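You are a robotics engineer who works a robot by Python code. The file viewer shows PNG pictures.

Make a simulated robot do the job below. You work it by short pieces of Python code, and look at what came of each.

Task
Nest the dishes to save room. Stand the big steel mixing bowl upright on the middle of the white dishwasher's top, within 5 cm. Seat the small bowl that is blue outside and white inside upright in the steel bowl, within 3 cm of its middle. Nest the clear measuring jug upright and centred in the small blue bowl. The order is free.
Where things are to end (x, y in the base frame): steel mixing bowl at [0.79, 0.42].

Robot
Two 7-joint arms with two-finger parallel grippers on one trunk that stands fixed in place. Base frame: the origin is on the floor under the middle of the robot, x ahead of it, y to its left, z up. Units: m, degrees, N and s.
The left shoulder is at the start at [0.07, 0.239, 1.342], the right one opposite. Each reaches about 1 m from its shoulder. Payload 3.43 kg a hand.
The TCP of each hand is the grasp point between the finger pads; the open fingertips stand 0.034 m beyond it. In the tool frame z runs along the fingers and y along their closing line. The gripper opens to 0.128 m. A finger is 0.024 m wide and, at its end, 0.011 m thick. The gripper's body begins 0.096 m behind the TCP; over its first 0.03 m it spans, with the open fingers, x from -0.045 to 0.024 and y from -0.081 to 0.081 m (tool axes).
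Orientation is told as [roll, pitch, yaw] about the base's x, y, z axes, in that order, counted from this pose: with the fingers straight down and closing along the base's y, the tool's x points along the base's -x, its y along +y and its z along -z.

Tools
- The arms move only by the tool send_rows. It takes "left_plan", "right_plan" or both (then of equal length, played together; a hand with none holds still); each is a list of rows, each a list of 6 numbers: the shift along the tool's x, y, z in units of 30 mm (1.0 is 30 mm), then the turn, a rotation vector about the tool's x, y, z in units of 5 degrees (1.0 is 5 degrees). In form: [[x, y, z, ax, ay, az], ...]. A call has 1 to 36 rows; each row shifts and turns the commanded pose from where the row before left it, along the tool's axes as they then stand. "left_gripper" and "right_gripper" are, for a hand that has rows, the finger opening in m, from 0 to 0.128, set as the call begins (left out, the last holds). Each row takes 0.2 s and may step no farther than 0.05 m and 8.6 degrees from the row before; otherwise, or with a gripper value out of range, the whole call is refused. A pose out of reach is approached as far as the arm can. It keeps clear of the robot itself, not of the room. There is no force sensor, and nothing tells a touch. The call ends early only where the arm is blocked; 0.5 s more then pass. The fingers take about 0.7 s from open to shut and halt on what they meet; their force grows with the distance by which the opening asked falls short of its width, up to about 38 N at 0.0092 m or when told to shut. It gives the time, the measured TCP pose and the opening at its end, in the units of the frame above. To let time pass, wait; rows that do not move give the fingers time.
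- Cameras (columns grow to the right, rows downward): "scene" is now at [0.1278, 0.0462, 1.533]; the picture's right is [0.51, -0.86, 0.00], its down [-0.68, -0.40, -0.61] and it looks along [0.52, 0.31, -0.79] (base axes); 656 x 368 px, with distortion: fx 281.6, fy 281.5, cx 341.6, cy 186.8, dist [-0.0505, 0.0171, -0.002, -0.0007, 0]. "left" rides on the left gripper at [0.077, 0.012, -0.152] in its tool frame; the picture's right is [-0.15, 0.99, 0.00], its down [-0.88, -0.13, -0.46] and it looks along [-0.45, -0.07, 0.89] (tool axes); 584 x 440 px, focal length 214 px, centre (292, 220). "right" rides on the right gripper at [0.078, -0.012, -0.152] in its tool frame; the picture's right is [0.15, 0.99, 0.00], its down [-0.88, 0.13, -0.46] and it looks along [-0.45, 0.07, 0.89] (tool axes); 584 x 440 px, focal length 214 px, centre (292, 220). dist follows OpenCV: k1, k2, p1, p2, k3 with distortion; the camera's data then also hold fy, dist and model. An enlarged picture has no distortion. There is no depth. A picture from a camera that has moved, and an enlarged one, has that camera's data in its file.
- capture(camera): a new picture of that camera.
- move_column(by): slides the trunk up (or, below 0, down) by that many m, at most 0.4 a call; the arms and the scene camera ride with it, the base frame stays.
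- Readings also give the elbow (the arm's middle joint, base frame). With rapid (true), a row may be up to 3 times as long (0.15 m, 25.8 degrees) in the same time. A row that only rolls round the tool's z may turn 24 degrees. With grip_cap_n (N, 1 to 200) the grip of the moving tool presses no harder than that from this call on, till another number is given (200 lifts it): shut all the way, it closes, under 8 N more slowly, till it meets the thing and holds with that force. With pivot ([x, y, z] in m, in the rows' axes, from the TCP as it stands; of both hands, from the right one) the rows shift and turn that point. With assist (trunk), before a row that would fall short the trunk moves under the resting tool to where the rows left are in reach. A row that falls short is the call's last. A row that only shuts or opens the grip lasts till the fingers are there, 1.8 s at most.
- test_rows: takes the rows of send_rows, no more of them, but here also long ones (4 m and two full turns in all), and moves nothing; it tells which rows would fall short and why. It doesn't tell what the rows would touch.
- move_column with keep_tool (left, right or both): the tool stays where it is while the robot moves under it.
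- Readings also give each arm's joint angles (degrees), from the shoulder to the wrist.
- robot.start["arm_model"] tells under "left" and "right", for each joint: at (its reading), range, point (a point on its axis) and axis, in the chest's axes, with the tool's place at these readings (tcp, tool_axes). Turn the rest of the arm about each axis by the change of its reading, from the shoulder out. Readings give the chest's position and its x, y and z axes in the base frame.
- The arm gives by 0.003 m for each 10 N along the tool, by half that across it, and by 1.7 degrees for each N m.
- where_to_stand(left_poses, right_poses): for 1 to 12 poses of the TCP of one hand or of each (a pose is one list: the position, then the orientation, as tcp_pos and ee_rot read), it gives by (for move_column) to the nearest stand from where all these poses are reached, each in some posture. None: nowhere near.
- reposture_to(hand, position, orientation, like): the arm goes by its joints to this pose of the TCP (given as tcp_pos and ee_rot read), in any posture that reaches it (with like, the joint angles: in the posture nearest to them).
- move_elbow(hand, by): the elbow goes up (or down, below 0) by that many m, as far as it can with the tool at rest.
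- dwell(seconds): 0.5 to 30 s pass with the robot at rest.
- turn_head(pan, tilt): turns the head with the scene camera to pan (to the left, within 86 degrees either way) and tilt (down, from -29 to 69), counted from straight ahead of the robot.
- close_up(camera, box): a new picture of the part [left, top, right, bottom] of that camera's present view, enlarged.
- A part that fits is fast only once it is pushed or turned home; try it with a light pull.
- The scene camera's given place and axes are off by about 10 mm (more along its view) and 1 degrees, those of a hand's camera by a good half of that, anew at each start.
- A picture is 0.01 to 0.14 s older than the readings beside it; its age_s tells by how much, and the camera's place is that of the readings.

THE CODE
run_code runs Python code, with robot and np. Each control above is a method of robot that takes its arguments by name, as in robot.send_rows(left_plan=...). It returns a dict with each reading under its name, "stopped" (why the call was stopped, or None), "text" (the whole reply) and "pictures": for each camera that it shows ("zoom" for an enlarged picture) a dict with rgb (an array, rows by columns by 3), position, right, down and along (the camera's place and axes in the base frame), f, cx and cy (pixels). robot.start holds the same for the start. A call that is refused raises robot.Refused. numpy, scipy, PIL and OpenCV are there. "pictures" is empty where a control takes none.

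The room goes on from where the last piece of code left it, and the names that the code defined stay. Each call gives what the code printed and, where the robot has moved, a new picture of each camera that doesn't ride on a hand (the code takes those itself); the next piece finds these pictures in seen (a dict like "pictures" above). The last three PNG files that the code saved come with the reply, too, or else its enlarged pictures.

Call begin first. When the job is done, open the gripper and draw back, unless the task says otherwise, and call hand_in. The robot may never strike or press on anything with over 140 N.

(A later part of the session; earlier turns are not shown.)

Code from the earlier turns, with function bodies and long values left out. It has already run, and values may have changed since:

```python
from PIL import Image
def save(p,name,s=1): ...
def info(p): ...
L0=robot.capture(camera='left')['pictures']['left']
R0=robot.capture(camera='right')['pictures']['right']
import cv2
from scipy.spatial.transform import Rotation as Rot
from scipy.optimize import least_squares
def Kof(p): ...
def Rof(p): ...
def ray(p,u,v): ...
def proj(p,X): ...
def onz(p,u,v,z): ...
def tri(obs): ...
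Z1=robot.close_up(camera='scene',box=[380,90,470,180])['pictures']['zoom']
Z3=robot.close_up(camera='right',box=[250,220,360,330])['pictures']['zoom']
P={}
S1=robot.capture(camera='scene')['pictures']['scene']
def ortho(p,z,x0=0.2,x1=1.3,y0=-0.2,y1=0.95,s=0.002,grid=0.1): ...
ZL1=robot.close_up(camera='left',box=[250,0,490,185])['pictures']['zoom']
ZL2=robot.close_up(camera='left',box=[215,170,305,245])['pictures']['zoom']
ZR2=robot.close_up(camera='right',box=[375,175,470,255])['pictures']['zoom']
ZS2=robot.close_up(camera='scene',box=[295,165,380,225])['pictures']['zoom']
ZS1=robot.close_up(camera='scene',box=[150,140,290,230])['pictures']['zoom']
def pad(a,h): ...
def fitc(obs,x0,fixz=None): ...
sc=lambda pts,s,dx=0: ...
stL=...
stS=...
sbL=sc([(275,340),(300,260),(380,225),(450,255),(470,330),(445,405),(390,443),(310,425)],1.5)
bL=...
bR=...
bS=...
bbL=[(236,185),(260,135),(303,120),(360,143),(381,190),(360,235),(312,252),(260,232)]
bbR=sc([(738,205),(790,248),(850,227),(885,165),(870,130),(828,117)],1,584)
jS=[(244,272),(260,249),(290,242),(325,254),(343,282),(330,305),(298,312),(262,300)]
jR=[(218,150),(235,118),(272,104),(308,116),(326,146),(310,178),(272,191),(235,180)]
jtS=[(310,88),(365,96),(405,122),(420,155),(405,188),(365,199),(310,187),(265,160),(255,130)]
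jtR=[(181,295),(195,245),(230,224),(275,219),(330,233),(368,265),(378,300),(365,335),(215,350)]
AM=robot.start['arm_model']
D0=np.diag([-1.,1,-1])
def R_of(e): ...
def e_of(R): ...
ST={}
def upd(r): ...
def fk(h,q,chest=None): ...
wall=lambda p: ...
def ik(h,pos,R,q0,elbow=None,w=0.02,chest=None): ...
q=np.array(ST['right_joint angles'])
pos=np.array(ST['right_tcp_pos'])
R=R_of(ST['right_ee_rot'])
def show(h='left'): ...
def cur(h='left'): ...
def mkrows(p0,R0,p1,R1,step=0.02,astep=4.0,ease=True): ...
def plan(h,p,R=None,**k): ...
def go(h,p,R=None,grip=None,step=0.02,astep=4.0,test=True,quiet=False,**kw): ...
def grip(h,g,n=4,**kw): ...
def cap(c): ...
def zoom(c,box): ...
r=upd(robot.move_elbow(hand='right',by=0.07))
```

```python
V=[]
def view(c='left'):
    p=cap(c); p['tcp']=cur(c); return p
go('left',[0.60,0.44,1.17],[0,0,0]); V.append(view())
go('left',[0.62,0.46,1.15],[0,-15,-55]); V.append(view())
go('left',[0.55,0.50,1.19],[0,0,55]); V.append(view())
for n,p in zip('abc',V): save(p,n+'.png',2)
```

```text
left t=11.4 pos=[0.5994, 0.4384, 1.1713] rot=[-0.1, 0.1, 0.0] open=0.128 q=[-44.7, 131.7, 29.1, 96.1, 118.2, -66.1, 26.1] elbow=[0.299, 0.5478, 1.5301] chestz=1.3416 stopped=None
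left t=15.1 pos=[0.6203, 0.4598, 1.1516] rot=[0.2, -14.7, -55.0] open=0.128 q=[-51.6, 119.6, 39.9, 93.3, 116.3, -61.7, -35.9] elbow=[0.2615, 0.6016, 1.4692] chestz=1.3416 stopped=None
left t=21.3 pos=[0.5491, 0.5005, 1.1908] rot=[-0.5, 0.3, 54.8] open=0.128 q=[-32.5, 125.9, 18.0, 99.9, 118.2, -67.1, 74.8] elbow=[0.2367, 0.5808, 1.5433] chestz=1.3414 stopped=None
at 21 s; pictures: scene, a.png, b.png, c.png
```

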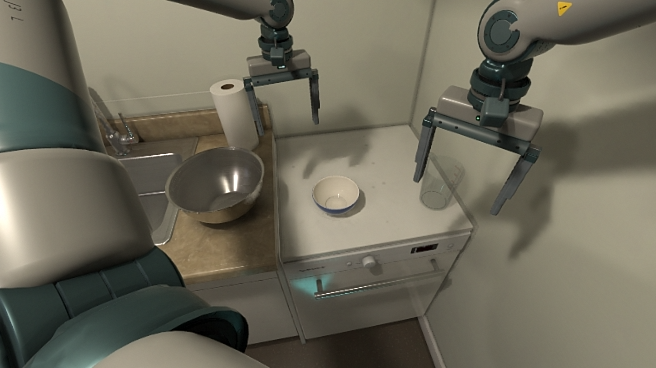

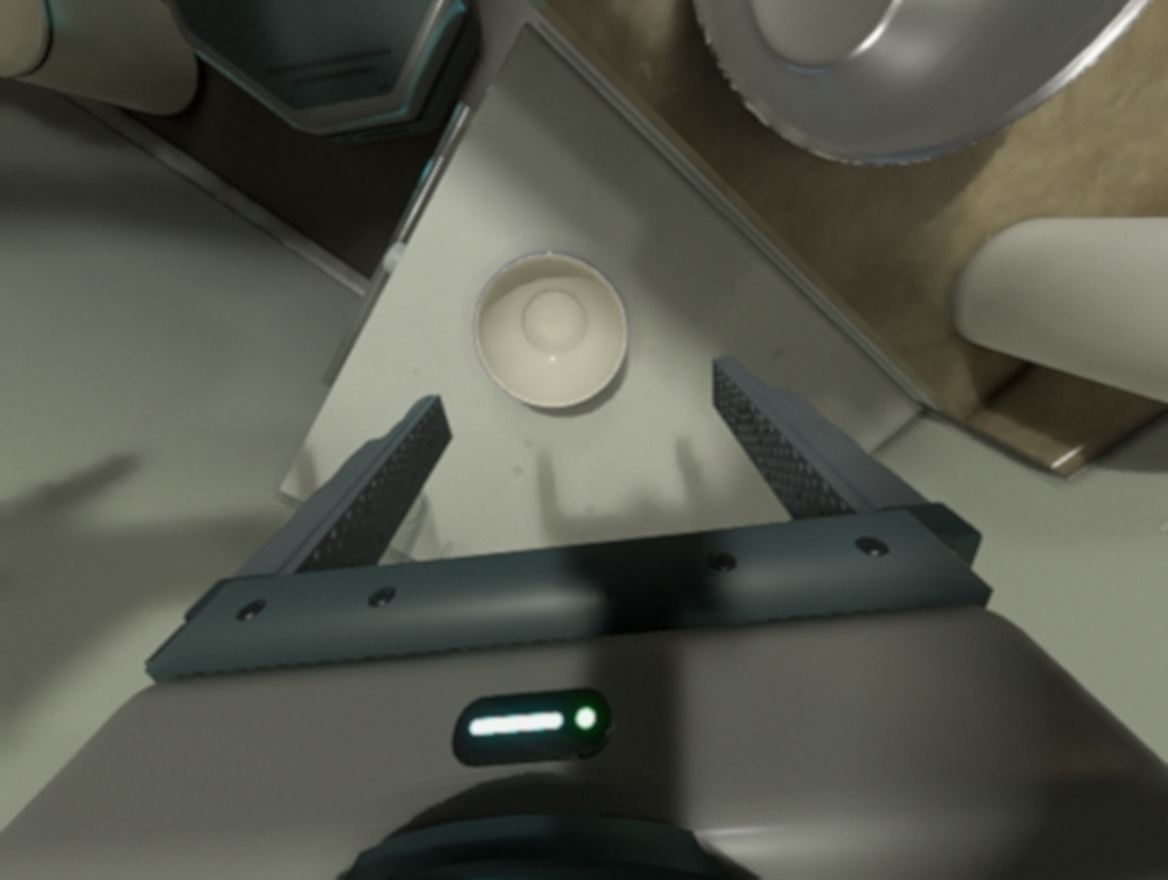

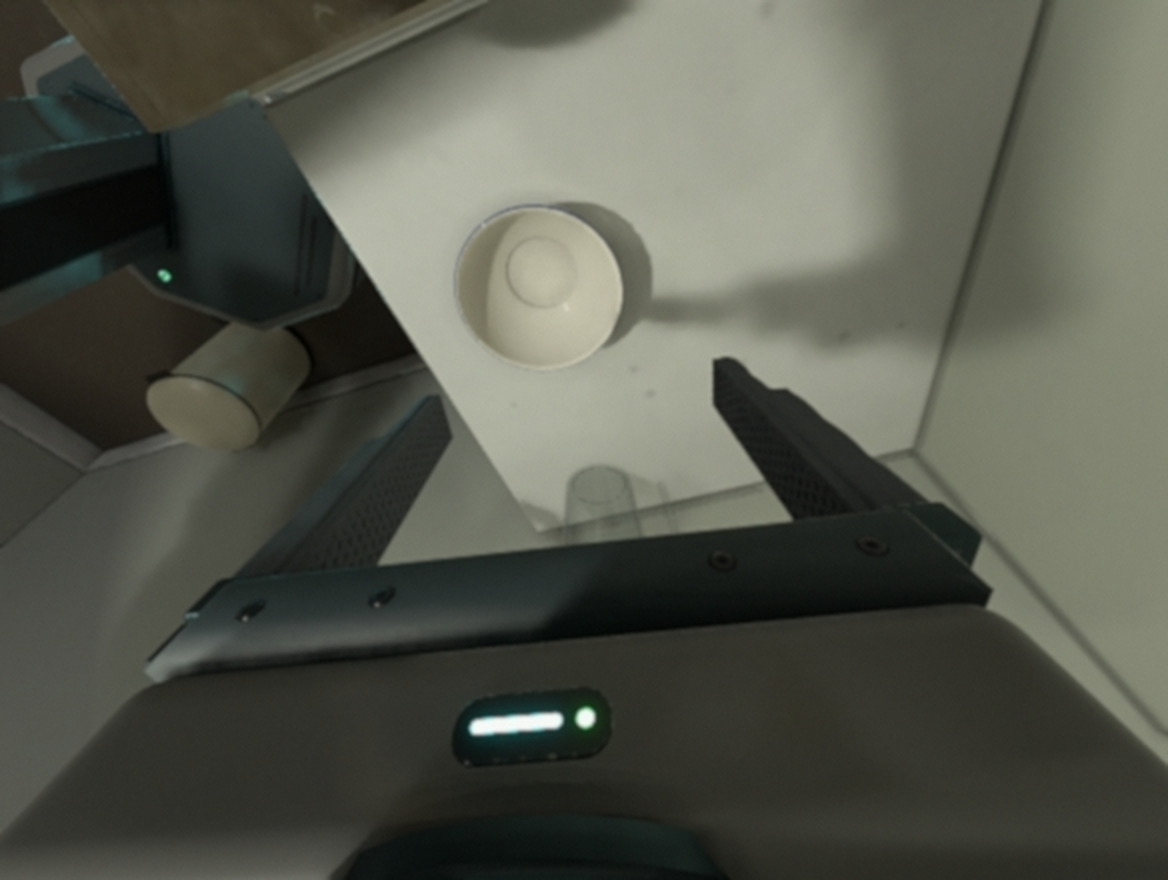

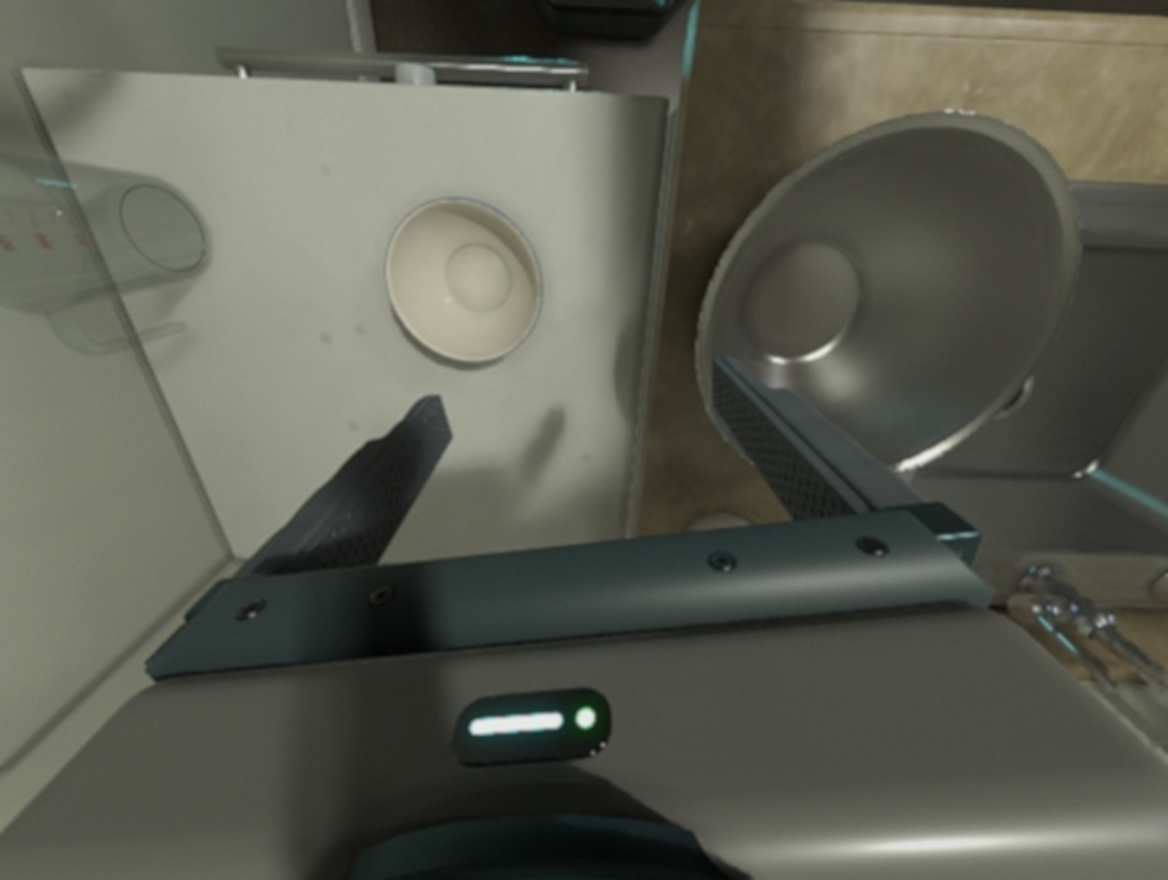

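```python
ZJ=zoom('left',[0,60,130,190]);save(ZJ,'a.png',2)
ZB=zoom('left',[335,45,555,245]);save(ZB,'b.png',1.5)
ZSB=zoom('left',[180,90,285,190])
cams=[L0]+V
F={'A':{1:(518,470),2:(649,394),3:(325,339),0:(507,490)},
'B':{1:(529,442),2:(634,369),3:(360,329)},
'C':{1:(416,372),2:(514,405),3:(325,170)},
'D':{1:(590,510),3:(352,426),0:(560,540)},
'E':{1:(777,352),2:(767,8),3:(586,458)},
'bb':{1:(555,320),2:(542,272),3:(478,277),0:(524,402)},
'fl':{1:(530,26),2:(266,110),3:(668,100)},
'fr':{1:(280,490),2:(540,530),3:(22,70)}}
def corr(p,c):
    R=Rof(p).T; q=dict(p)
    q['position']=np.array(p['position'])+R@c[:3]
    R2=R@Rot.from_rotvec(c[3:6]).as_matrix()
    q['right'],q['down'],q['along']=R2.T
    return q
names=list(F)
X0=[tri([(cams[i],u/2,v/2) for i,(u,v) in F[n].items()]) for n in names]
for n,x in zip(names,X0): print(n,x)
def res(x):
    c=x[:6];o=list(c[:3]/0.004)+list(c[3:]/0.008)
    for k,n in enumerate(names):
        for i,(u,v) in F[n].items(): o+=list((proj(corr(cams[i],c),x[6+3*k:9+3*k])[0]-[u/2,v/2])/(0.6 if n not in('fl','fr') else 1.5))
    zs=x[8::3][:5]; o+=list((zs-zs.mean())/0.0005)
    return o
s=least_squares(res,np.r_[np.zeros(6),np.concatenate([x[0] for x in X0])])
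CL=s.x[:6];print(CL[:3],np.degrees(CL[3:]),np.sqrt(np.mean(s.fun**2)))
print(np.sqrt(np.diag(np.linalg.inv(s.jac.T@s.jac)))[:9])
for k,n in enumerate(names): print(n,s.x[6+3*k:9+3*k])
p,R=V[2]['tcp']
tips=[p+R@np.array(t) for t in [(0.012,-0.064,0.034),(-0.012,-0.064,0.034),(0.012,0.064,0.034),(-0.012,0.064,0.034)]]
print(proj(V[2],tips)*2,proj(corr(V[2],CL),tips)*2)
```

```text
A (array([0.8007, 0.3196, 0.8199]), [0.007, 0.0083, 0.0129, 0.0274])
B (array([0.7638, 0.3424, 0.8331]), [0.0023, 0.0005, 0.0028])
C (array([0.6512, 0.2285, 0.834 ]), [0.0019, 0.001, 0.0029])
D (array([0.8877, 0.4043, 0.8233]), [0.0019, 0.003, 0.0029])
E (array([0.6901, 0.6547, 0.8314]), [0.0021, 0.0014, 0.0034])
bb (array([0.6154, 0.4017, 0.8376]), [0.0041, 0.0018, 0.0039, 0.0035])
fl (array([0.367 , 0.4252, 0.8386]), [0.0024, 0.0007, 0.003])
fr (array([ 0.7945, -0.024 ,  0.8186]), [0.0016, 0.0015, 0.0028])
[ 0.0051 -0.0053 -0.0109] [-1.5655 -0.1523 -0.1993] 2.0432116447703534
[0.0022 0.0026 0.003  0.0038 0.0041 0.0057 0.0027 0.0027 0.0056]
A [0.796  0.3277 0.8546]
B [0.762  0.3483 0.8547]
C [0.6512 0.237  0.8547]
D [0.8804 0.4103 0.8547]
E [0.6873 0.6528 0.8548]
bb [0.6165 0.4068 0.8571]
fl [0.3717 0.4284 0.8501]
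fr [0.7756 0.0182 0.8694]
[[444.2524 404.2558]
 [458.5451 448.8398]
 [720.103  365.3114]
 [720.1904 413.7783]] [[442.27   404.6763]
 [456.2126 446.5107]
 [704.0349 368.948 ]
 [704.5327 414.4545]]
at 21 s; pictures: a.png, b.png
```

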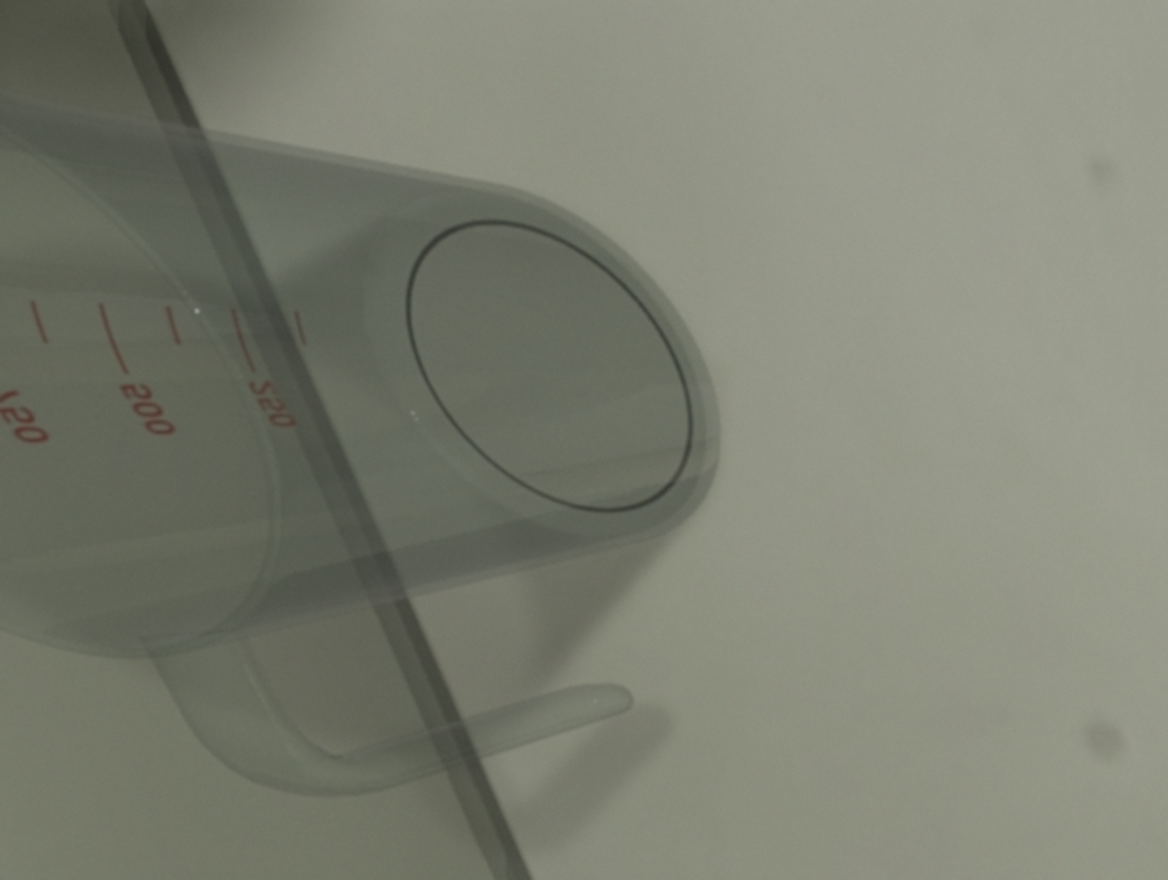

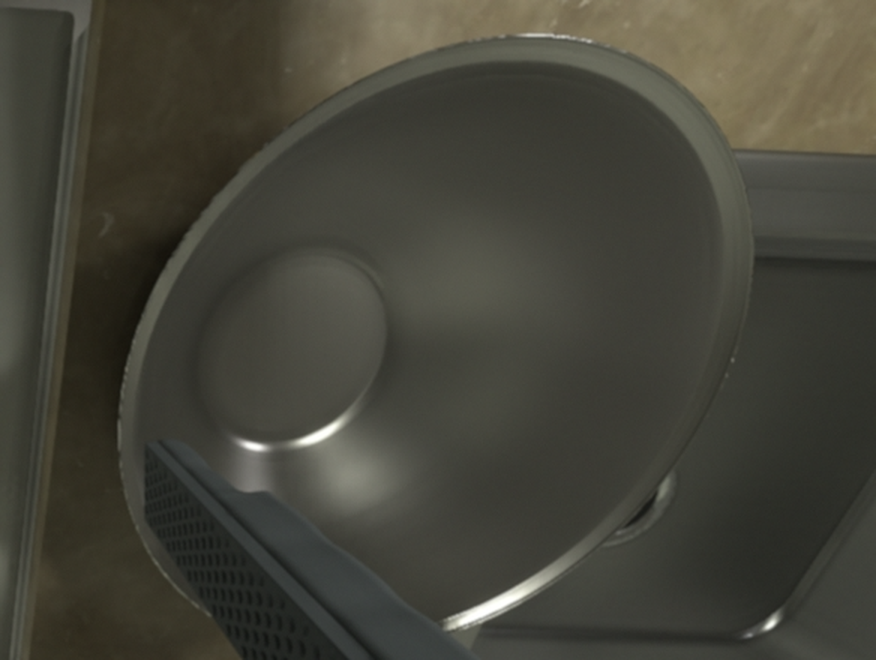

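```python
F['A'][0]=(500,510);F['B'][0]=(507,490)
tipobs=[(439,396),(452,436),(714,361),(714,404)]
def res2(x):
    return res(x)+list(((proj(corr(V[2],x[:6]),tips)-np.array(tipobs)/2)/1.0).ravel())
s=least_squares(res2,s.x,loss='soft_l1')
CL=s.x[:6];print(CL[:3],np.degrees(CL[3:]),np.sqrt(np.mean(s.fun**2)))
print(np.round(s.fun,1))
for k,n in enumerate(names): print(n,s.x[6+3*k:9+3*k])
cl=lambda p:corr(p,CL)
stB=sc([(118,430),(135,330),(205,210),(300,115),(420,55),(540,33),(640,60),(720,130),(753,240),(735,355),(680,460),(600,547),(500,606),(445,632),(150,555)],1.5)
print('steel rim',fitc([(cl(ZL1),stL),(cl(ZB),stB)],[.4,.65,1.02,.14]))
sbB=sc([(200,370),(235,285),(310,252),(365,270),(388,330),(365,398),(320,437),(255,447)],1.5)
print('steel bot',fitc([(cl(ZL1),sbL),(cl(ZB),sbB)],[.4,.65,.92,.05]))
b0=sc([(474,325),(495,275),(550,252),(605,272),(628,325),(610,382),(555,408),(500,387)],2)
b1=sc([(455,285),(480,226),(537,205),(598,228),(623,290),(600,345),(545,369),(482,345)],2)
b2=sc([(386,270),(405,218),(452,198),(510,220),(541,285),(520,342),(470,362),(412,335)],2)
print('small rim',fitc([(cl(ZL2),bL),(cl(V[0]),b0),(cl(V[1]),b1),(cl(V[2]),b2)],[.6,.4,.92,.07]))
jb=sc([(408,305),(430,245),(492,221),(580,254),(660,333),(692,420),(670,487),(610,511),(520,482),(440,398)],2)
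print('jug ring',fitc([(cl(ZJ),jb)],[.8,.15,.87,.04],0.855))
jt=sc([(0,130),(100,200),(197,311),(255,420),(275,520),(250,605),(190,648),(130,658),(0,630)],2)
for z in (0.99,1.0,1.01):print('jug top',fitc([(cl(ZJ),jt)],[.8,.15,.87,.04],z))
print('counter mark',tri([(cl(V[1]),322/2,12/2),(cl(V[2]),690/2,226/2),(cl(ZL1),152/1.5,445/1.5)]))
```

```text
[ 0.0015  0.0029 -0.002 ] [-0.3073  0.3526 -0.6316] 0.6279850085238395
[ 0.4  0.7 -0.5 -0.7  0.8 -1.4 -0.1 -0.1  0.6 -0.2  0.2 -1.5  0.3  1.
 -0.1  0.3 -0.6 -0.1 -0.1 -0.2  1.3  0.4  0.2  0.2 -0.4 -0.2 -0.2  0.
  0.3 -0.4  0.1 -0.2 -0.3  1.3  0.1  0.5 -0.1 -0.2 -0.3 -0.6 -0.9  1.3
 -0.4 -0.4  0.5 -0.4  1.3  0.5 -0.8 -0.1 -0.2 -0.4 -0.6  0.6  0.6 -0.1
 -0.2 -0.  -0.2 -0.1  0.  -0.  -0.  -0.   0.   0.5 -0.7  0.9  1.7 -0.2
 -1.  -0.4  1.6]
A [0.7945 0.3309 0.8592]
B [0.7572 0.3525 0.8591]
C [0.6513 0.2423 0.8591]
D [0.8688 0.4151 0.8591]
E [0.6827 0.6491 0.8592]
bb [0.6159 0.4075 0.8587]
fl [0.3761 0.4258 0.8582]
fr [0.7879 0.009  0.8507]
steel rim (array([0.3903, 0.6409, 1.0378, 0.1282]), 0.0007)
steel bot (array([0.3919, 0.6408, 0.921 , 0.0546]), 0.0015)
small rim (array([0.6168, 0.4085, 0.9199, 0.0735]), 0.0009)
jug ring (array([0.8225, 0.1548, 0.855 , 0.0395]), 0.0004)
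jug top (array([0.8298, 0.1471, 0.99  , 0.0601]), 0.0003)
jug top (array([0.8203, 0.1556, 1.    , 0.0584]), 0.0003)
jug top (array([0.8109, 0.164 , 1.01  , 0.0568]), 0.0003)
counter mark (array([0.4291, 0.5116, 0.9165]), [0.0015, 0.0019, 0.0015])
at 21 s; pictures: none, as the robot has not moved
```

```python
PT={n:s.x[6+3*k:9+3*k].copy() for k,n in enumerate(names)}
def calib(circs,points,sp,sr):
    def res(c):
        o=list(c[:3]/sp)+list(c[3:]/sr)
        for p,pts,(x,y,z,r) in circs:
            q=corr(p,c)
            for u,v in pts:
                X=onz(q,u,v,z);o.append((np.hypot(X[0]-x,X[1]-y)-r)/0.002)
        for p,uv,X,sg in points: o+=list((proj(corr(p,c),X)[0]-uv)/sg)
        return o
    s=least_squares(res,np.zeros(6),loss='soft_l1');print(s.x[:3],np.degrees(s.x[3:]),np.sqrt(np.mean(s.fun**2)));return s.x
STEEL=(0.3903,0.6409,1.0378,0.1282);SMALL=(0.6168,0.4085,0.9199,0.0735);JB=(0.8215,0.1555,0.856,0.0394)
CS=calib([(ZS1,stS,STEEL),(ZS2,bS,SMALL),(Z1,jS,JB)],[(ZS2,(1783-1168,113),PT['A'],3),(ZS2,(1719-1168,136),PT['B'],3),(ZS2,(1805-1168,353),PT['C'],3)],0.008,0.015)
pr,Rr=np.array(robot.start['right_tcp_pos']),R_of(robot.start['right_ee_rot'])
rt=[pr+Rr@np.array(t) for t in [(0.012,-0.064,0.034),(-0.012,-0.064,0.034),(0.012,0.064,0.034),(-0.012,0.064,0.034)]]
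CR=calib([(ZR2,bR,SMALL),(Z3,jR,JB)],[(R0,(719/2,516/2),PT['A'],.7),(R0,(686/2,421/2),PT['C'],.7)]+[(R0,np.array(uv)/2,t,1.2) for uv,t in zip([(437,372),(438,418),(725,414),(711,457)],rt)],0.004,0.008)
cs=lambda p:corr(p,CS);cr=lambda p:corr(p,CR)
print('jug top',fitc([(cl(ZJ),jt),(cs(Z1),jtS),(cr(Z3),jtR[:7])],[.8,.15,1.0,.06]))
Ht=tri([(cl(ZJ),632/2,699/2),(cr(Z3),349,243),(cs(Z1),244,181)]);print('handle tip',Ht)
d=Ht[0][:2]-np.array(JB[:2]);print(np.linalg.norm(d),np.degrees(np.arctan2(d[1],d[0])))
def circ(c,z,r,n=90): 
    a=np.linspace(0,2*np.pi,n);return np.stack([c[0]+r*np.cos(a),c[1]+r*np.sin(a),np.full(n,z)],1)
def overlay(p,curves,s=1.5,col=(0,255,0)):
    im=cv2.resize(p['rgb'],None,fx=s,fy=s,interpolation=cv2.INTER_CUBIC)
    for c in curves:
        cv2.polylines(im,[np.round(((proj(p,c)+0.5)*s-0.5)*16).astype(np.int32)],False,col,1,cv2.LINE_AA,4)
    return im
# silhouette-based profile: at each height, largest radius that stays inside all silhouette rays
def profile(p,pts,c,zs):
    return [round(min(np.linalg.norm(onz(p,u,v,z)[:2]-np.array(c[:2])) for u,v in pts),4) for z in zs]
silS=sc([(290,455),(330,480),(390,505),(460,514),(540,503),(620,473),(690,420),(735,350),(758,285)],1.5)
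zs=np.arange(0.915,1.04,0.015);print(list(zip(zs.round(3),profile(cs(ZS1),silS,STEEL,zs))))
silb=sc([(1345,205),(1365,248),(1400,283),(1445,303),(1485,307),(1530,301),(1580,273),(1612,237),(1630,195)],1,1168)
zs=np.arange(0.855,0.925,0.01);print(list(zip(zs.round(3),profile(cs(ZS2),silb,SMALL,zs))))
Image.fromarray(overlay(cs(Z1),[circ(JB,0.858,0.049),circ(JB,0.999,0.0587)],2)).save('a.png')
```

```text
[ 0.0027 -0.003  -0.005 ] [-0.0921  0.2306 -0.0554] 0.617111894534084
[-0.0001 -0.0052  0.0113] [-0.3802  0.7829 -0.5196] 0.9678175057902375
jug top (array([0.8236, 0.1523, 0.9955, 0.0592]), 0.0019)
handle tip (array([0.8841, 0.2262, 0.8771]), [0.0006, 0.0022, 0.0026])
0.09439042846365633 48.49054365674807
[(np.float64(0.915), np.float64(0.0599)), (np.float64(0.93), np.float64(0.0732)), (np.float64(0.945), np.float64(0.0865)), (np.float64(0.96), np.float64(0.0987)), (np.float64(0.975), np.float64(0.1062)), (np.float64(0.99), np.float64(0.1117)), (np.float64(1.005), np.float64(0.1169)), (np.float64(1.02), np.float64(0.124)), (np.float64(1.035), np.float64(0.1326))]
[(np.float64(0.855), np.float64(0.036)), (np.float64(0.865), np.float64(0.0441)), (np.float64(0.875), np.float64(0.0523)), (np.float64(0.885), np.float64(0.0601)), (np.float64(0.895), np.float64(0.0655)), (np.float64(0.905), np.float64(0.0694)), (np.float64(0.915), np.float64(0.0719)), (np.float64(0.925), np.float64(0.0734))]
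at 21 s; pictures: a.png
```

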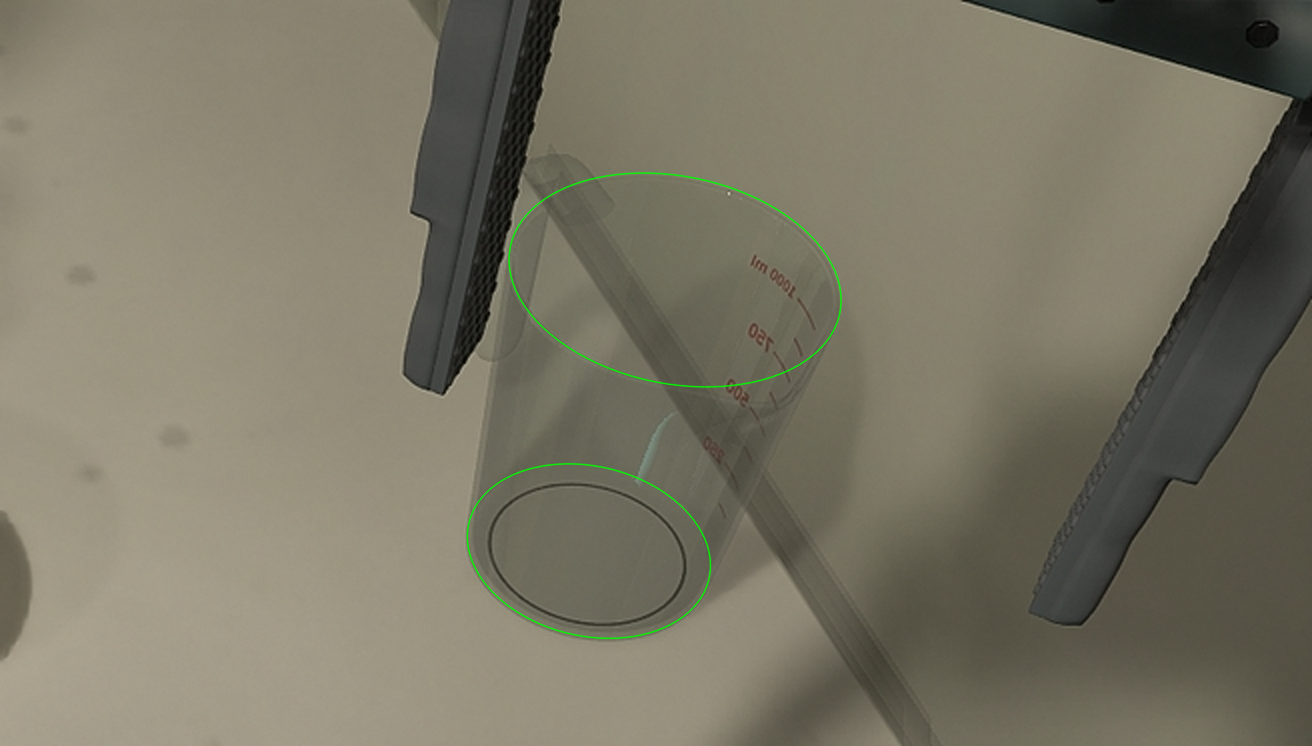

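```python
q=np.array(ST['right_joint angles'])
for pos in ([0.45,0.0,1.30],[0.42,-0.03,1.32],[0.47,0.0,1.38],[0.40,-0.05,1.25]):
  for el in ([0.36,-0.19,1.66],[0.3,-0.2,1.72]):
    qq,e=ik('right',np.array(pos),R_of([0,0,0]),q,np.array(el));pts,_=fk('right',qq);print(pos,np.round(qq),round(e,4),pts[3],wall(pts[3]).round(3))
def pinch(c,phi,rad,z,tilt,yout):
    # tool at azimuth phi of a round thing, fingers leaning toward its middle by tilt; yout: tool +y outward (1) or inward (-1)
    u=np.array([np.cos(np.radians(phi)),np.sin(np.radians(phi)),0]);k=np.array([0,0,1.]);t=np.radians(tilt)
    tz=-k*np.cos(t)-u*np.sin(t);ty=yout*(u*np.cos(t)-k*np.sin(t));tx=np.cross(ty,tz)
    return np.array([c[0],c[1],0])+u*rad+k*z,np.stack([tx,ty,tz],1)
TG=(0.79,0.42)
tests={'small1':pinch(SMALL,225,0.0735,0.9275,17,-1),'steel src':pinch(STEEL,270,0.122,1.03,17,-1),'steel dst':pinch(TG,240,0.122,0.97,17,-1),
'small2':pinch((0.55,0.39),150,0.0735,0.9275,17,1),'small dst':pinch(TG,150,0.0735,0.93,17,1),'small dst hi':pinch(TG,150,0.0735,1.08,17,1),
'jug':pinch(JB,138,0.058,0.99,4,1),'jug dst':pinch(TG,230,0.058,1.01,4,1),'jug b':pinch(JB,138,0.058,0.99,4,-1),'jug dst b':pinch(TG,230,0.058,1.01,4,-1)}
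for n,(p,R) in tests.items():
    qq,e=ik('left',p,R,np.array(ST['left_joint angles']),np.array([0.3,0.6,1.45]),w=0.005);pts,_=fk('left',qq)
    print(n,p,e_of(R).round(0),np.round(qq),round(e,4),pts[3],robot.where_to_stand(left_poses=[list(map(float,np.r_[p,e_of(R)]))])['text'][:80])
```

```text
[0.45, 0.0, 1.3] [ 148.    7. -128.  112.  -35.   57. -114.] 0.0 [ 0.3143 -0.2656  1.6952] 0.149
[0.45, 0.0, 1.3] [ 155.    1. -137.  112.  -22.   52. -125.] 0.0 [ 0.2753 -0.2239  1.7196] 0.206
[0.42, -0.03, 1.32] [ 151.   12. -126.  117.  -36.   59. -111.] 0.0001 [ 0.2927 -0.306   1.7041] 0.135
[0.42, -0.03, 1.32] [ 159.    5. -136.  117.  -22.   53. -125.] 0.0 [ 0.2444 -0.2572  1.7346] 0.204
[0.47, 0.0, 1.38] [ 148.   10. -121.  101.  -34.   72. -116.] 0.0001 [ 0.3118 -0.2884  1.6945] 0.134
[0.47, 0.0, 1.38] [ 157.    3. -134.  101.  -20.   66. -129.] 0.0 [ 0.2613 -0.2418  1.7271] 0.203
[0.4, -0.05, 1.25] [ 152.    8. -134.  127.  -37.   44. -111.] 0.0001 [ 0.291  -0.2797  1.7089] 0.155
[0.4, -0.05, 1.25] [ 158.    2. -141.  127.  -25.   39. -124.] 0.0 [ 0.2576 -0.2373  1.7289] 0.209
small1 [0.5648 0.3565 0.9275] [ 17.   0. -45.] [-63. 144.  17. 116.  64. -37.  42.] 0.0408 [0.3996 0.4825 1.474 ] by: 0.0
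steel src [0.3903 0.5189 1.03  ] [17.  0. -0.] [-35. 121.  -3. 130.  72. -57.  59.] 0.0 [0.2226 0.6066 1.5041] by: 0.0
steel dst [0.729  0.3143 0.97  ] [ 17.   0. -30.] [-63. 144.  31.  99.  89. -43.  27.] 0.1078 [0.4017 0.477  1.4785] by: -0.1
small2 [0.4863 0.4268 0.9275] [-17.   0.  60.] [-63. 117.  18. 117.  63. -28. 123.] 0.0 [0.2641 0.6174 1.4053] by: 0.0
small dst [0.7263 0.4567 0.93  ] [-17.   0.  60.] [-63. 144.   7.  86. 158. -16.  49.] 0.0732 [0.3971 0.4872 1.4713] by: -0.1
small dst hi [0.7263 0.4567 1.08  ] [-17.   0.  60.] [-63. 136.  30.  75. 131. -44.  67.] 0.0 [0.3683 0.5253 1.4614] by: 0.0
jug [0.7784 0.1943 0.99  ] [-4.  0. 48.] [-63. 144.  37.  96. 110. -37.  93.] 0.1573 [0.4024 0.4745 1.4812] by: -0.1
jug dst [0.7527 0.3756 1.01  ] [ -4.   0. 140.] [-63. 144.  28.  84. 117. -43. 168.] 0.0768 [0.4014 0.4781 1.4775] by: -0.1
jug b [0.7784 0.1943 0.99  ] [   4.    0. -132.] [-63. 141.  20.  95. 161. -11. 169.] 0.3279 [0.3868 0.5017 1.4681] by: -0.1
jug dst b [0.7527 0.3756 1.01  ] [  4.   0. -40.] [-63. 144.  28.  84. 117. -43. -12.] 0.0767 [0.4014 0.4781 1.4775] by: -0.1
at 21 s; pictures: scene
```

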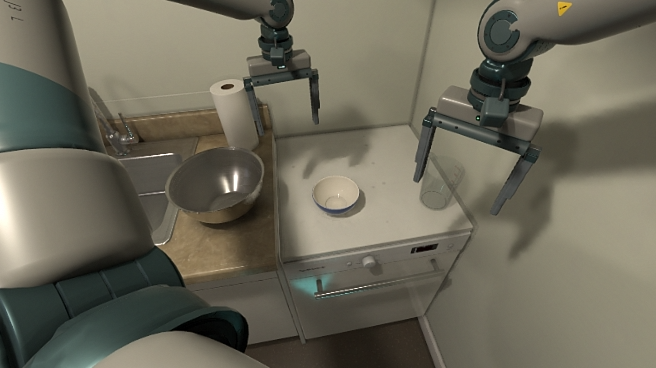

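```python
def ik2(h,pos,R,q0,chest=None):
    rg=np.array(AM[h]['range']);mid=rg.mean(1);hw=(rg[:,1]-rg[:,0])/2
    def res(q):
        pts,Rq=fk(h,q,chest)
        return list(pts[-1]-pos)+list(0.3*Rot.from_matrix(Rq@R.T).as_rotvec())+list(1e-3*((q-mid)/hw)**3)
    s=least_squares(res,np.clip(q0,rg[:,0]+3.1,rg[:,1]-3.1),bounds=(rg[:,0]+3,rg[:,1]-3),max_nfev=80)
    return s.x,np.linalg.norm(s.fun[:6])
for dz in (0,-0.15):
  ch=np.array(ST['chest position'])+[0,0,dz];print('dz',dz)
  for n,(p,R) in tests.items():
    yaw=e_of(R)[2]
    qq,e=ik2('left',p,R,np.array([90,40,-90,90,90,-70,yaw+20]),ch);pts,_=fk('left',qq,ch)
    print(n,np.round(qq),round(e,4),pts[3])
```

```text
dz 0
small1 [ 68.  55. -92. 112.  54. -81.  17.] 0.0 [0.3236 0.5716 1.241 ]
steel src [ 63.  85. -77. 130.  67. -93.  46.] 0.0 [0.1349 0.6629 1.3172]
steel dst [ 80.  35. -95.  77.  67. -82.  17.] 0.0 [0.435  0.4571 1.2732]
small2 [ 39.  77. -63. 117.  66. -58. 102.] 0.0 [0.163  0.6487 1.2519]
small dst [ 61.  50. -68.  68.  78. -66.  74.] 0.0 [0.3376 0.5488 1.2092]
small dst hi [ 80.  55. -79.  75.  87. -75.  79.] 0.0 [0.3384 0.5728 1.301 ]
jug [ 79.  22. -87.  57.  83. -80.  83.] 0.0 [0.4738 0.3699 1.2679]
jug dst [ 77.  37. -80.  63.  76. -86. 165.] 0.0 [0.4233 0.4735 1.2669]
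jug b [ 80.  22. -88.  57.  83. -79. -97.] 0.0 [0.474  0.3698 1.2691]
jug dst b [ 82.  38. -90.  63.  83. -82. -14.] 0.0 [0.4264 0.4753 1.2909]
dz -0.15
small1 [  93.   58. -100.  119.   71.  -87.   18.] 0.0 [0.3267 0.5842 1.1993]
steel src [  99.   86.  -87.  131.   85. -110.   42.] 0.0 [0.1336 0.6637 1.2028]
steel dst [  98.   36. -103.   82.   81.  -87.   16.] 0.0 [0.4334 0.4662 1.2336]
small2 [ 61.  82. -65. 125.  81. -72. 102.] 0.0 [0.1528 0.6595 1.1624]
small dst [ 80.  55. -79.  75.  87. -75.  79.] 0.0 [0.3384 0.5728 1.151 ]
small dst hi [100.  54. -88.  73.  96. -84.  79.] 0.0 [0.3438 0.5675 1.2394]
jug [ 95.  23. -94.  60.  95. -86.  84.] 0.0 [0.4762 0.3794 1.2215]
jug dst [  99.   38. -100.   64.   95.  -88.  165.] 0.0 [0.4242 0.4782 1.244 ]
jug b [ 94.  23. -94.  60.  95. -86. -96.] 0.0 [0.4763 0.3793 1.2208]
jug dst b [ 98.  38. -98.  64.  93. -89. -14.] 0.0 [0.4245 0.4788 1.2391]
at 21 s; pictures: none, as the robot has not moved
```

```python
def simpath(h,q1,n=9):
    q0=np.array(ST[h+'_joint angles'])
    for a in np.linspace(0,1,n):
        pts,R=fk(h,q0+(np.array(q1)-q0)*a);print(round(a,2),'el',pts[3].round(3),'wr',pts[5].round(3),'tcp',pts[-1].round(3),e_of(R).round(0),'wall',wall(pts[3:]).min().round(3))
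qq,e=ik('right',np.array([0.44,-0.02,1.30]),R_of([0,0,0]),np.array(ST['right_joint angles']),np.array([0.3,-0.2,1.72]));print(qq)
simpath('right',qq,5)
r=upd(robot.reposture_to(hand='right',position=[0.44,-0.02,1.30],orientation=[0,0,0],like=[float(x) for x in qq]));show('right')
go('left',[0.42,0.55,1.30],[0,0,0])
ql,e=ik('left',np.array([0.42,0.55,1.30]),R_of([0,0,0]),np.array([90,80,-90,110,100,-100,25]),np.array([0.14,0.66,1.36]));print(ql,e)
simpath('left',ql)
print('faucet',tri([(cs(P['a']),48/2,543/2),(cs(S1),45,66)]))
```

```text
[ 156.8514    2.3079 -138.3973  115.2229  -21.9777   50.5683 -126.9215]
0.0 el [ 0.383 -0.192  1.633] wr [0.514 0.072 1.467] tcp [0.514 0.072 1.231] [ 0. -0. -0.] wall 0.152
0.25 el [ 0.357 -0.203  1.661] wr [0.498 0.05  1.486] tcp [0.498 0.048 1.25 ] [-0. -0.  1.] wall 0.163
0.5 el [ 0.328 -0.214  1.686] wr [0.48  0.027 1.504] tcp [0.48  0.024 1.268] [-1.  0.  1.] wall 0.176
0.75 el [ 0.296 -0.225  1.708] wr [0.461 0.004 1.521] tcp [0.461 0.001 1.285] [-1.  0.  1.] wall 0.19
1.0 el [ 0.263 -0.236  1.726] wr [ 0.44  -0.02   1.536] tcp [ 0.44 -0.02  1.3 ] [-0.  0. -0.] wall 0.206
right t=23.8 pos=[0.4391, -0.0191, 1.3005] rot=[0.0, 0.1, 0.0] open=0.1278 q=[152.6, 7.5, -132.0, 115.9, -31.2, 54.2, -117.5] elbow=[0.2852, -0.2691, 1.7128] chestz=1.3422 stopped=None elbow-wall=0.167
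left t=27.4 pos=[0.4197, 0.5495, 1.2982] rot=[0.1, -0.1, 0.2] open=0.128 q=[1.7, 107.7, 13.5, 109.3, 111.6, -97.7, 22.8] elbow=[0.0986, 0.642, 1.479] chestz=1.3406 stopped=None
[ 146.6288   82.4012 -120.8154  108.0716  104.8885 -112.       26.6122] 3.0443424035627842e-05
0.0 el [0.097 0.645 1.479] wr [0.414 0.545 1.538] tcp [0.416 0.546 1.302] [ 0. -0.  0.] wall 0.651
0.12 el [0.064 0.654 1.452] wr [0.385 0.582 1.527] tcp [0.39  0.573 1.291] [-2. -1.  5.] wall 0.688
0.25 el [0.048 0.661 1.418] wr [0.369 0.607 1.508] tcp [0.375 0.584 1.274] [-6. -1.  7.] wall 0.706
0.38 el [0.049 0.666 1.386] wr [0.367 0.617 1.489] tcp [0.374 0.582 1.256] [-9. -0.  8.] wall 0.706
0.5 el [0.063 0.668 1.363] wr [0.377 0.615 1.477] tcp [0.382 0.573 1.245] [-10.  -0.   6.] wall 0.693
0.62 el [0.085 0.668 1.352] wr [0.393 0.603 1.475] tcp [0.396 0.56  1.243] [-11.   0.   4.] wall 0.674
0.75 el [0.108 0.667 1.357] wr [0.409 0.584 1.486] tcp [0.41  0.549 1.253] [-9.  0.  2.] wall 0.657
0.88 el [0.125 0.664 1.375] wr [0.42  0.565 1.508] tcp [0.419 0.545 1.273] [-5.  0. -0.] wall 0.648
1.0 el [0.13  0.66  1.402] wr [0.42  0.55  1.536] tcp [0.42 0.55 1.3 ] [-0. -0. -0.] wall 0.651
faucet (array([0.2857, 1.0379, 1.2818]), [0.0112, 0.0112])
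at 27 s; pictures: scene
```

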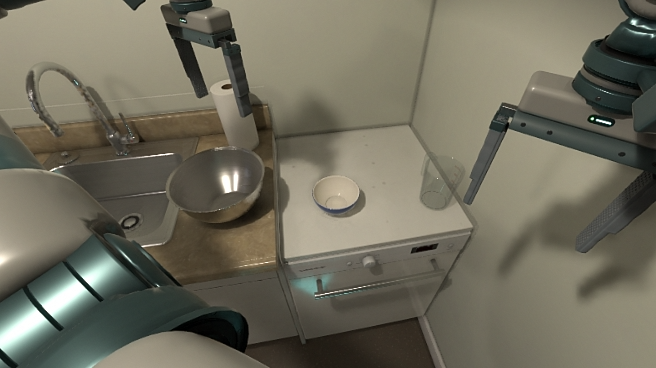

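```python
ql,e=ik('left',np.array([0.48,0.45,1.22]),R_of([0,0,0]),np.array([110,70,-100,110,100,-100,25]),np.array([0.24,0.63,1.36]));print(ql,e)
simpath('left',ql,6)
r=upd(robot.reposture_to(hand='left',position=[0.48,0.45,1.22],orientation=[0,0,0],like=[float(x) for x in ql]));show('left');show('right')
```

```text
[  93.6916   73.7051  -75.5382  114.3475   98.6371 -105.96     41.9832] 1.2668112913957926e-05
0.0 el [0.097 0.645 1.479] wr [0.414 0.545 1.538] tcp [0.416 0.546 1.302] [ 0. -0.  0.] wall 0.651
0.2 el [0.073 0.66  1.426] wr [0.393 0.58  1.5  ] tcp [0.395 0.564 1.265] [-4. -0.  7.] wall 0.678
0.4 el [0.081 0.667 1.374] wr [0.397 0.585 1.461] tcp [0.399 0.553 1.227] [-8.  1.  8.] wall 0.668
0.6 el [0.117 0.666 1.34 ] wr [0.423 0.559 1.437] tcp [0.421 0.522 1.204] [-9.  1.  7.] wall 0.63
0.8 el [0.168 0.657 1.333] wr [0.455 0.51  1.436] tcp [0.451 0.483 1.201] [-7.  1.  3.] wall 0.581
1.0 el [0.219 0.642 1.359] wr [0.48  0.45  1.456] tcp [0.48 0.45 1.22] [ 0.  0. -0.] wall 0.537
left t=32.4 pos=[0.4803, 0.4492, 1.2186] rot=[-0.2, 0.3, -0.2] open=0.128 q=[89.4, 73.6, -70.3, 115.3, 98.4, -107.4, 42.7] elbow=[0.2196, 0.6406, 1.3533] chestz=1.3425 stopped=None
right t=32.4 pos=[0.4406, -0.021, 1.2994] rot=[0.0, 0.1, 0.0] open=0.1278 q=[152.7, 7.1, -132.6, 116.1, -30.8, 53.6, -117.9] elbow=[0.287, -0.2678, 1.7176] chestz=1.3425 stopped=None elbow-wall=0.166
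at 32 s; pictures: scene
```

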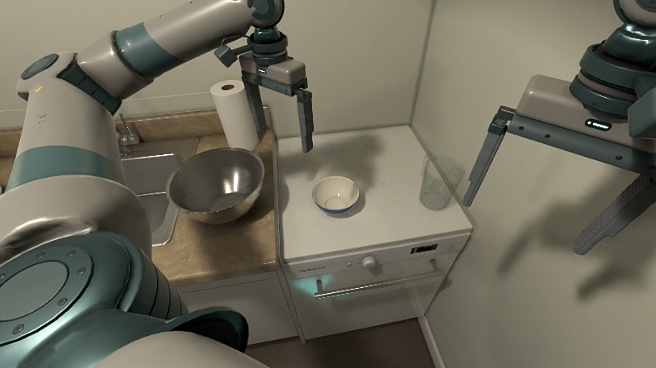

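```python
pg,Rg=pinch(SMALL,225,0.0735,0.9265,17,-1)
go('left',pg+[0,0,0.16],Rg,grip=0.04)
go('left',pg-Rg[:,2]*0.05,Rg)
H1=cl(cap('left'))
Zs=cl(zoom('left',[210,70,450,280]))
Image.fromarray(overlay(Zs,[circ(SMALL,SMALL[2],SMALL[3]),circ(SMALL,0.859,0.035)],2)).save('a.png')
save(H1,'b.png',1.5)
```

```text
left t=35.7 pos=[0.5653, 0.3588, 1.0886] rot=[17.3, 0.1, -44.9] open=0.0404 q=[80.5, 58.0, -82.1, 119.6, 68.7, -97.1, 15.0] elbow=[0.3219, 0.5853, 1.3014] chestz=1.3421 stopped=None
left t=37.8 pos=[0.5552, 0.3454, 0.9725] rot=[17.0, -0.3, -44.8] open=0.0404 q=[69.4, 56.0, -87.2, 117.6, 56.5, -87.9, 19.1] elbow=[0.3205, 0.576, 1.2534] chestz=1.3456 stopped=None
at 38 s; pictures: scene, a.png, b.png
```

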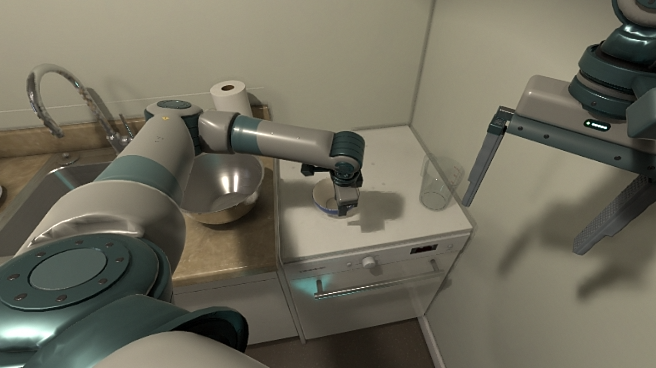

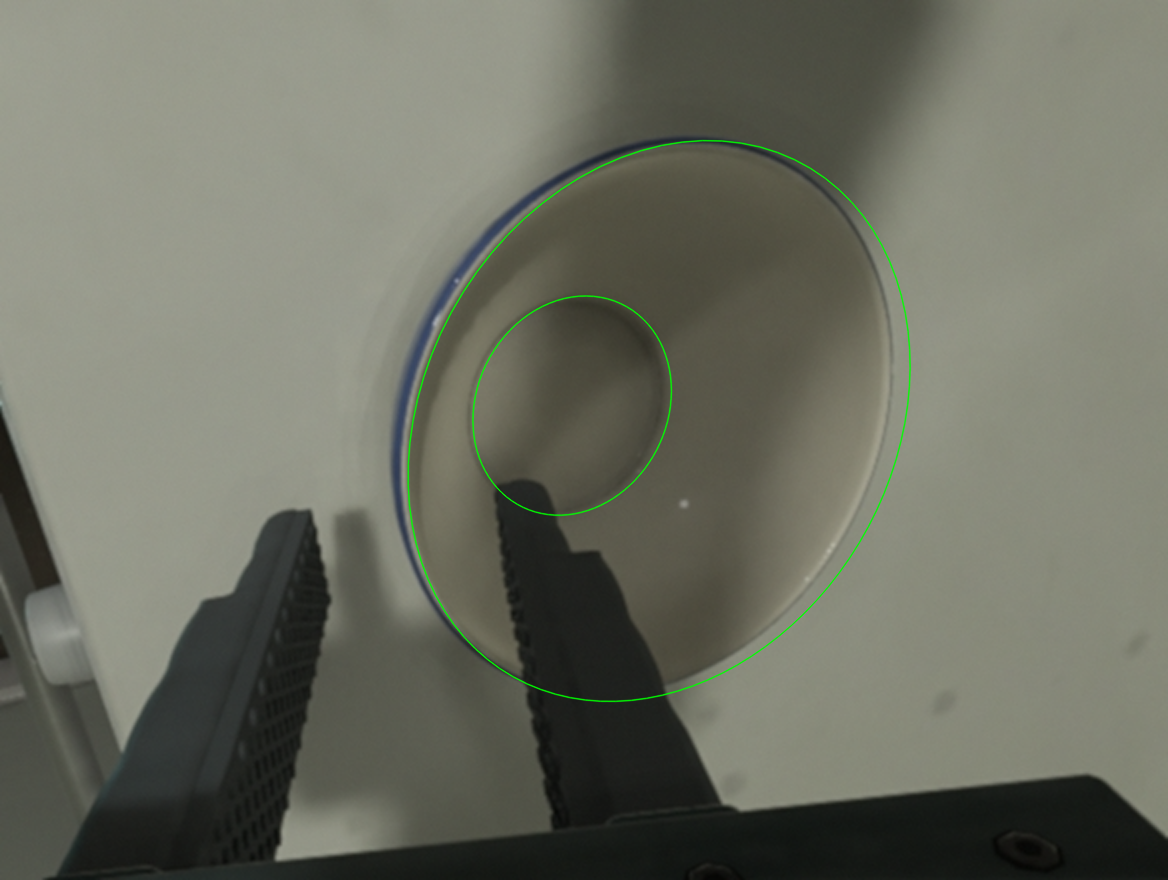

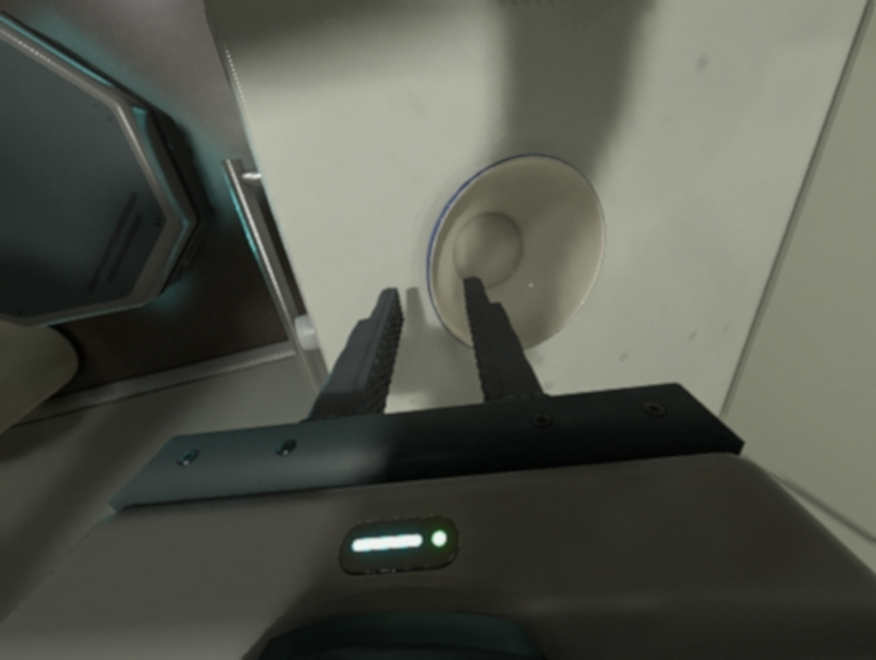

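```python
b3=sc([(398,470),(412,375),(460,280),(545,195),(630,150),(700,139),(790,162),(860,230),(893,350),(880,455),(830,555),(760,635),(675,683),(455,632),(415,565)],2)
f,e=fitc([(cl(ZL2),bL),(cl(V[0]),b0),(cl(V[1]),b1),(cl(V[2]),b2),(Zs,b3)],[.6,.4,.92,.07]);print(f,e)
f2,e=fitc([(Zs,b3)],[.6,.4,.92,.07],f[2]);print(f2,e)
SM=f2
pg,Rg=pinch(SM,225,SM[3]+0.0005,SM[2]+0.006,17,-1)
go('left',pg,Rg,step=0.012)
Za=cl(zoom('left',[210,70,480,310]));save(Za,'a.png',1.5)
grip('left',0.0,n=6,grip_cap_n=30)
Zb=cl(zoom('left',[210,70,480,310]));save(Zb,'b.png',1.5)
```

```text
[0.618  0.4075 0.9142 0.0744] 0.0012
[0.6168 0.408  0.9142 0.0739] 0.0005
left t=39.6 pos=[0.564, 0.3546, 0.9212] rot=[17.0, 0.3, -44.9] open=0.0404 q=[66.9, 54.8, -90.4, 112.3, 53.3, -82.5, 17.8] elbow=[0.3199, 0.5718, 1.2332] chestz=1.3418 stopped=None
left t=41.9 pos=[0.5637, 0.3546, 0.9208] rot=[17.3, 0.2, -45.3] open=0.0103 q=[66.8, 54.9, -90.5, 112.6, 52.9, -82.5, 17.8] elbow=[0.3229, 0.5684, 1.2335] chestz=1.3418 stopped=None
at 42 s; pictures: scene, a.png, b.png
```

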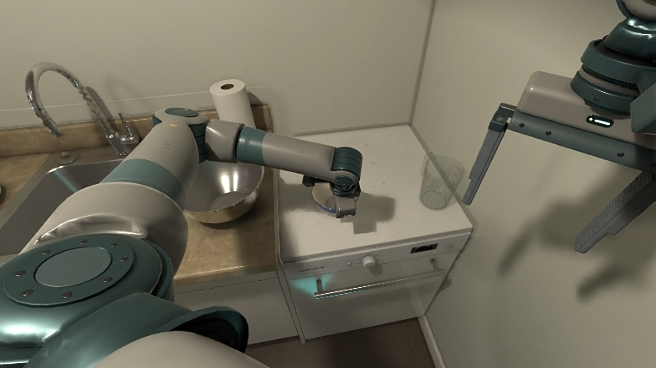

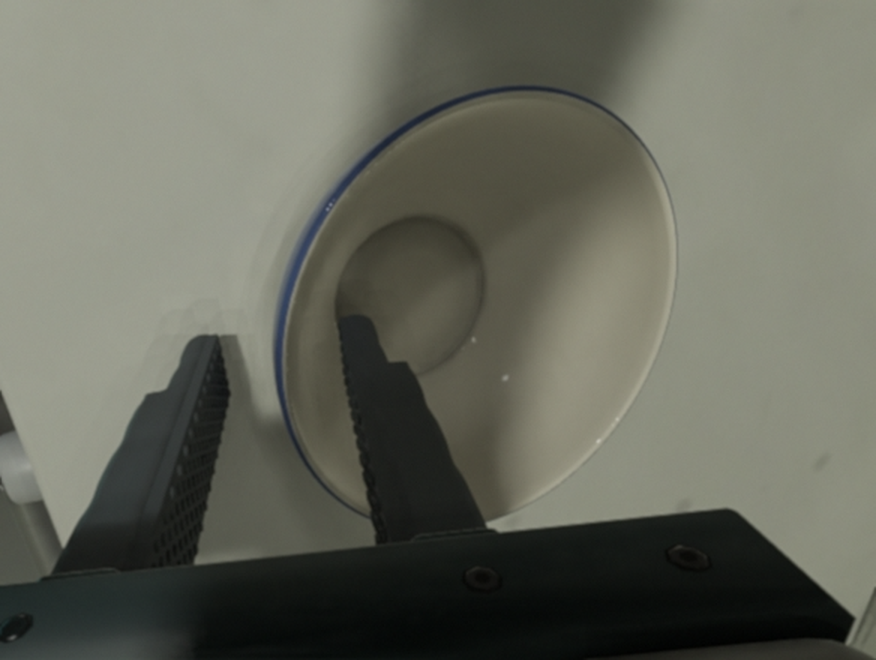

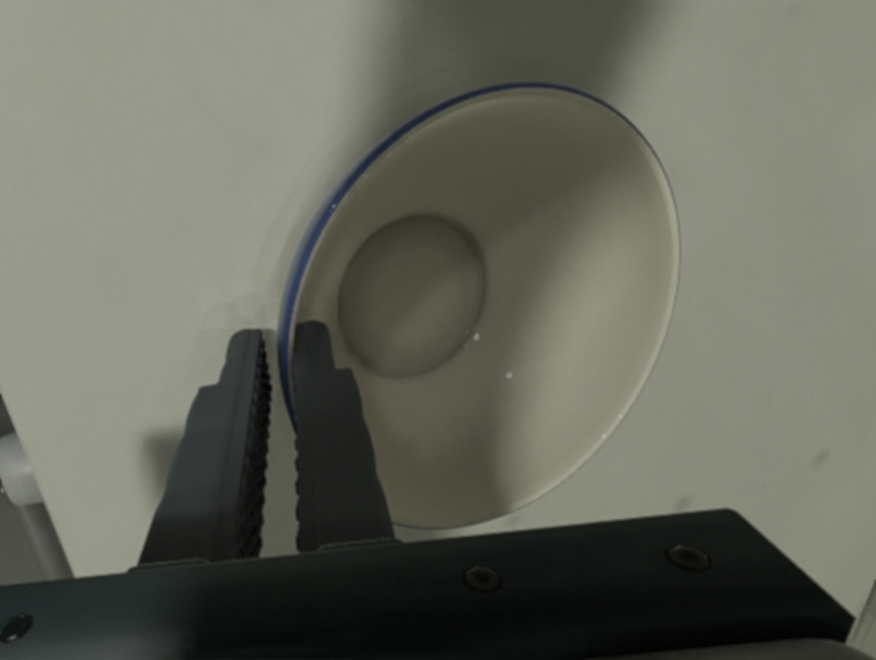

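```python
pgr,Rgr=cur()
go('left',pgr+[0,0,0.025],Rgr,step=0.008)
Zc=cl(zoom('left',[210,70,480,310]));save(Zc,'a.png',1.5)
Zd=cs(zoom('scene',[290,150,390,230]));save(Zd,'b.png',1.5)
```

```text
left t=44.5 pos=[0.5639, 0.3548, 0.9466] rot=[17.2, 0.1, -45.0] open=0.0025 q=[68.6, 55.6, -89.1, 114.2, 55.1, -84.6, 17.4] elbow=[0.3194, 0.5731, 1.2449] chestz=1.3418 stopped=None
at 45 s; pictures: scene, a.png, b.png
```

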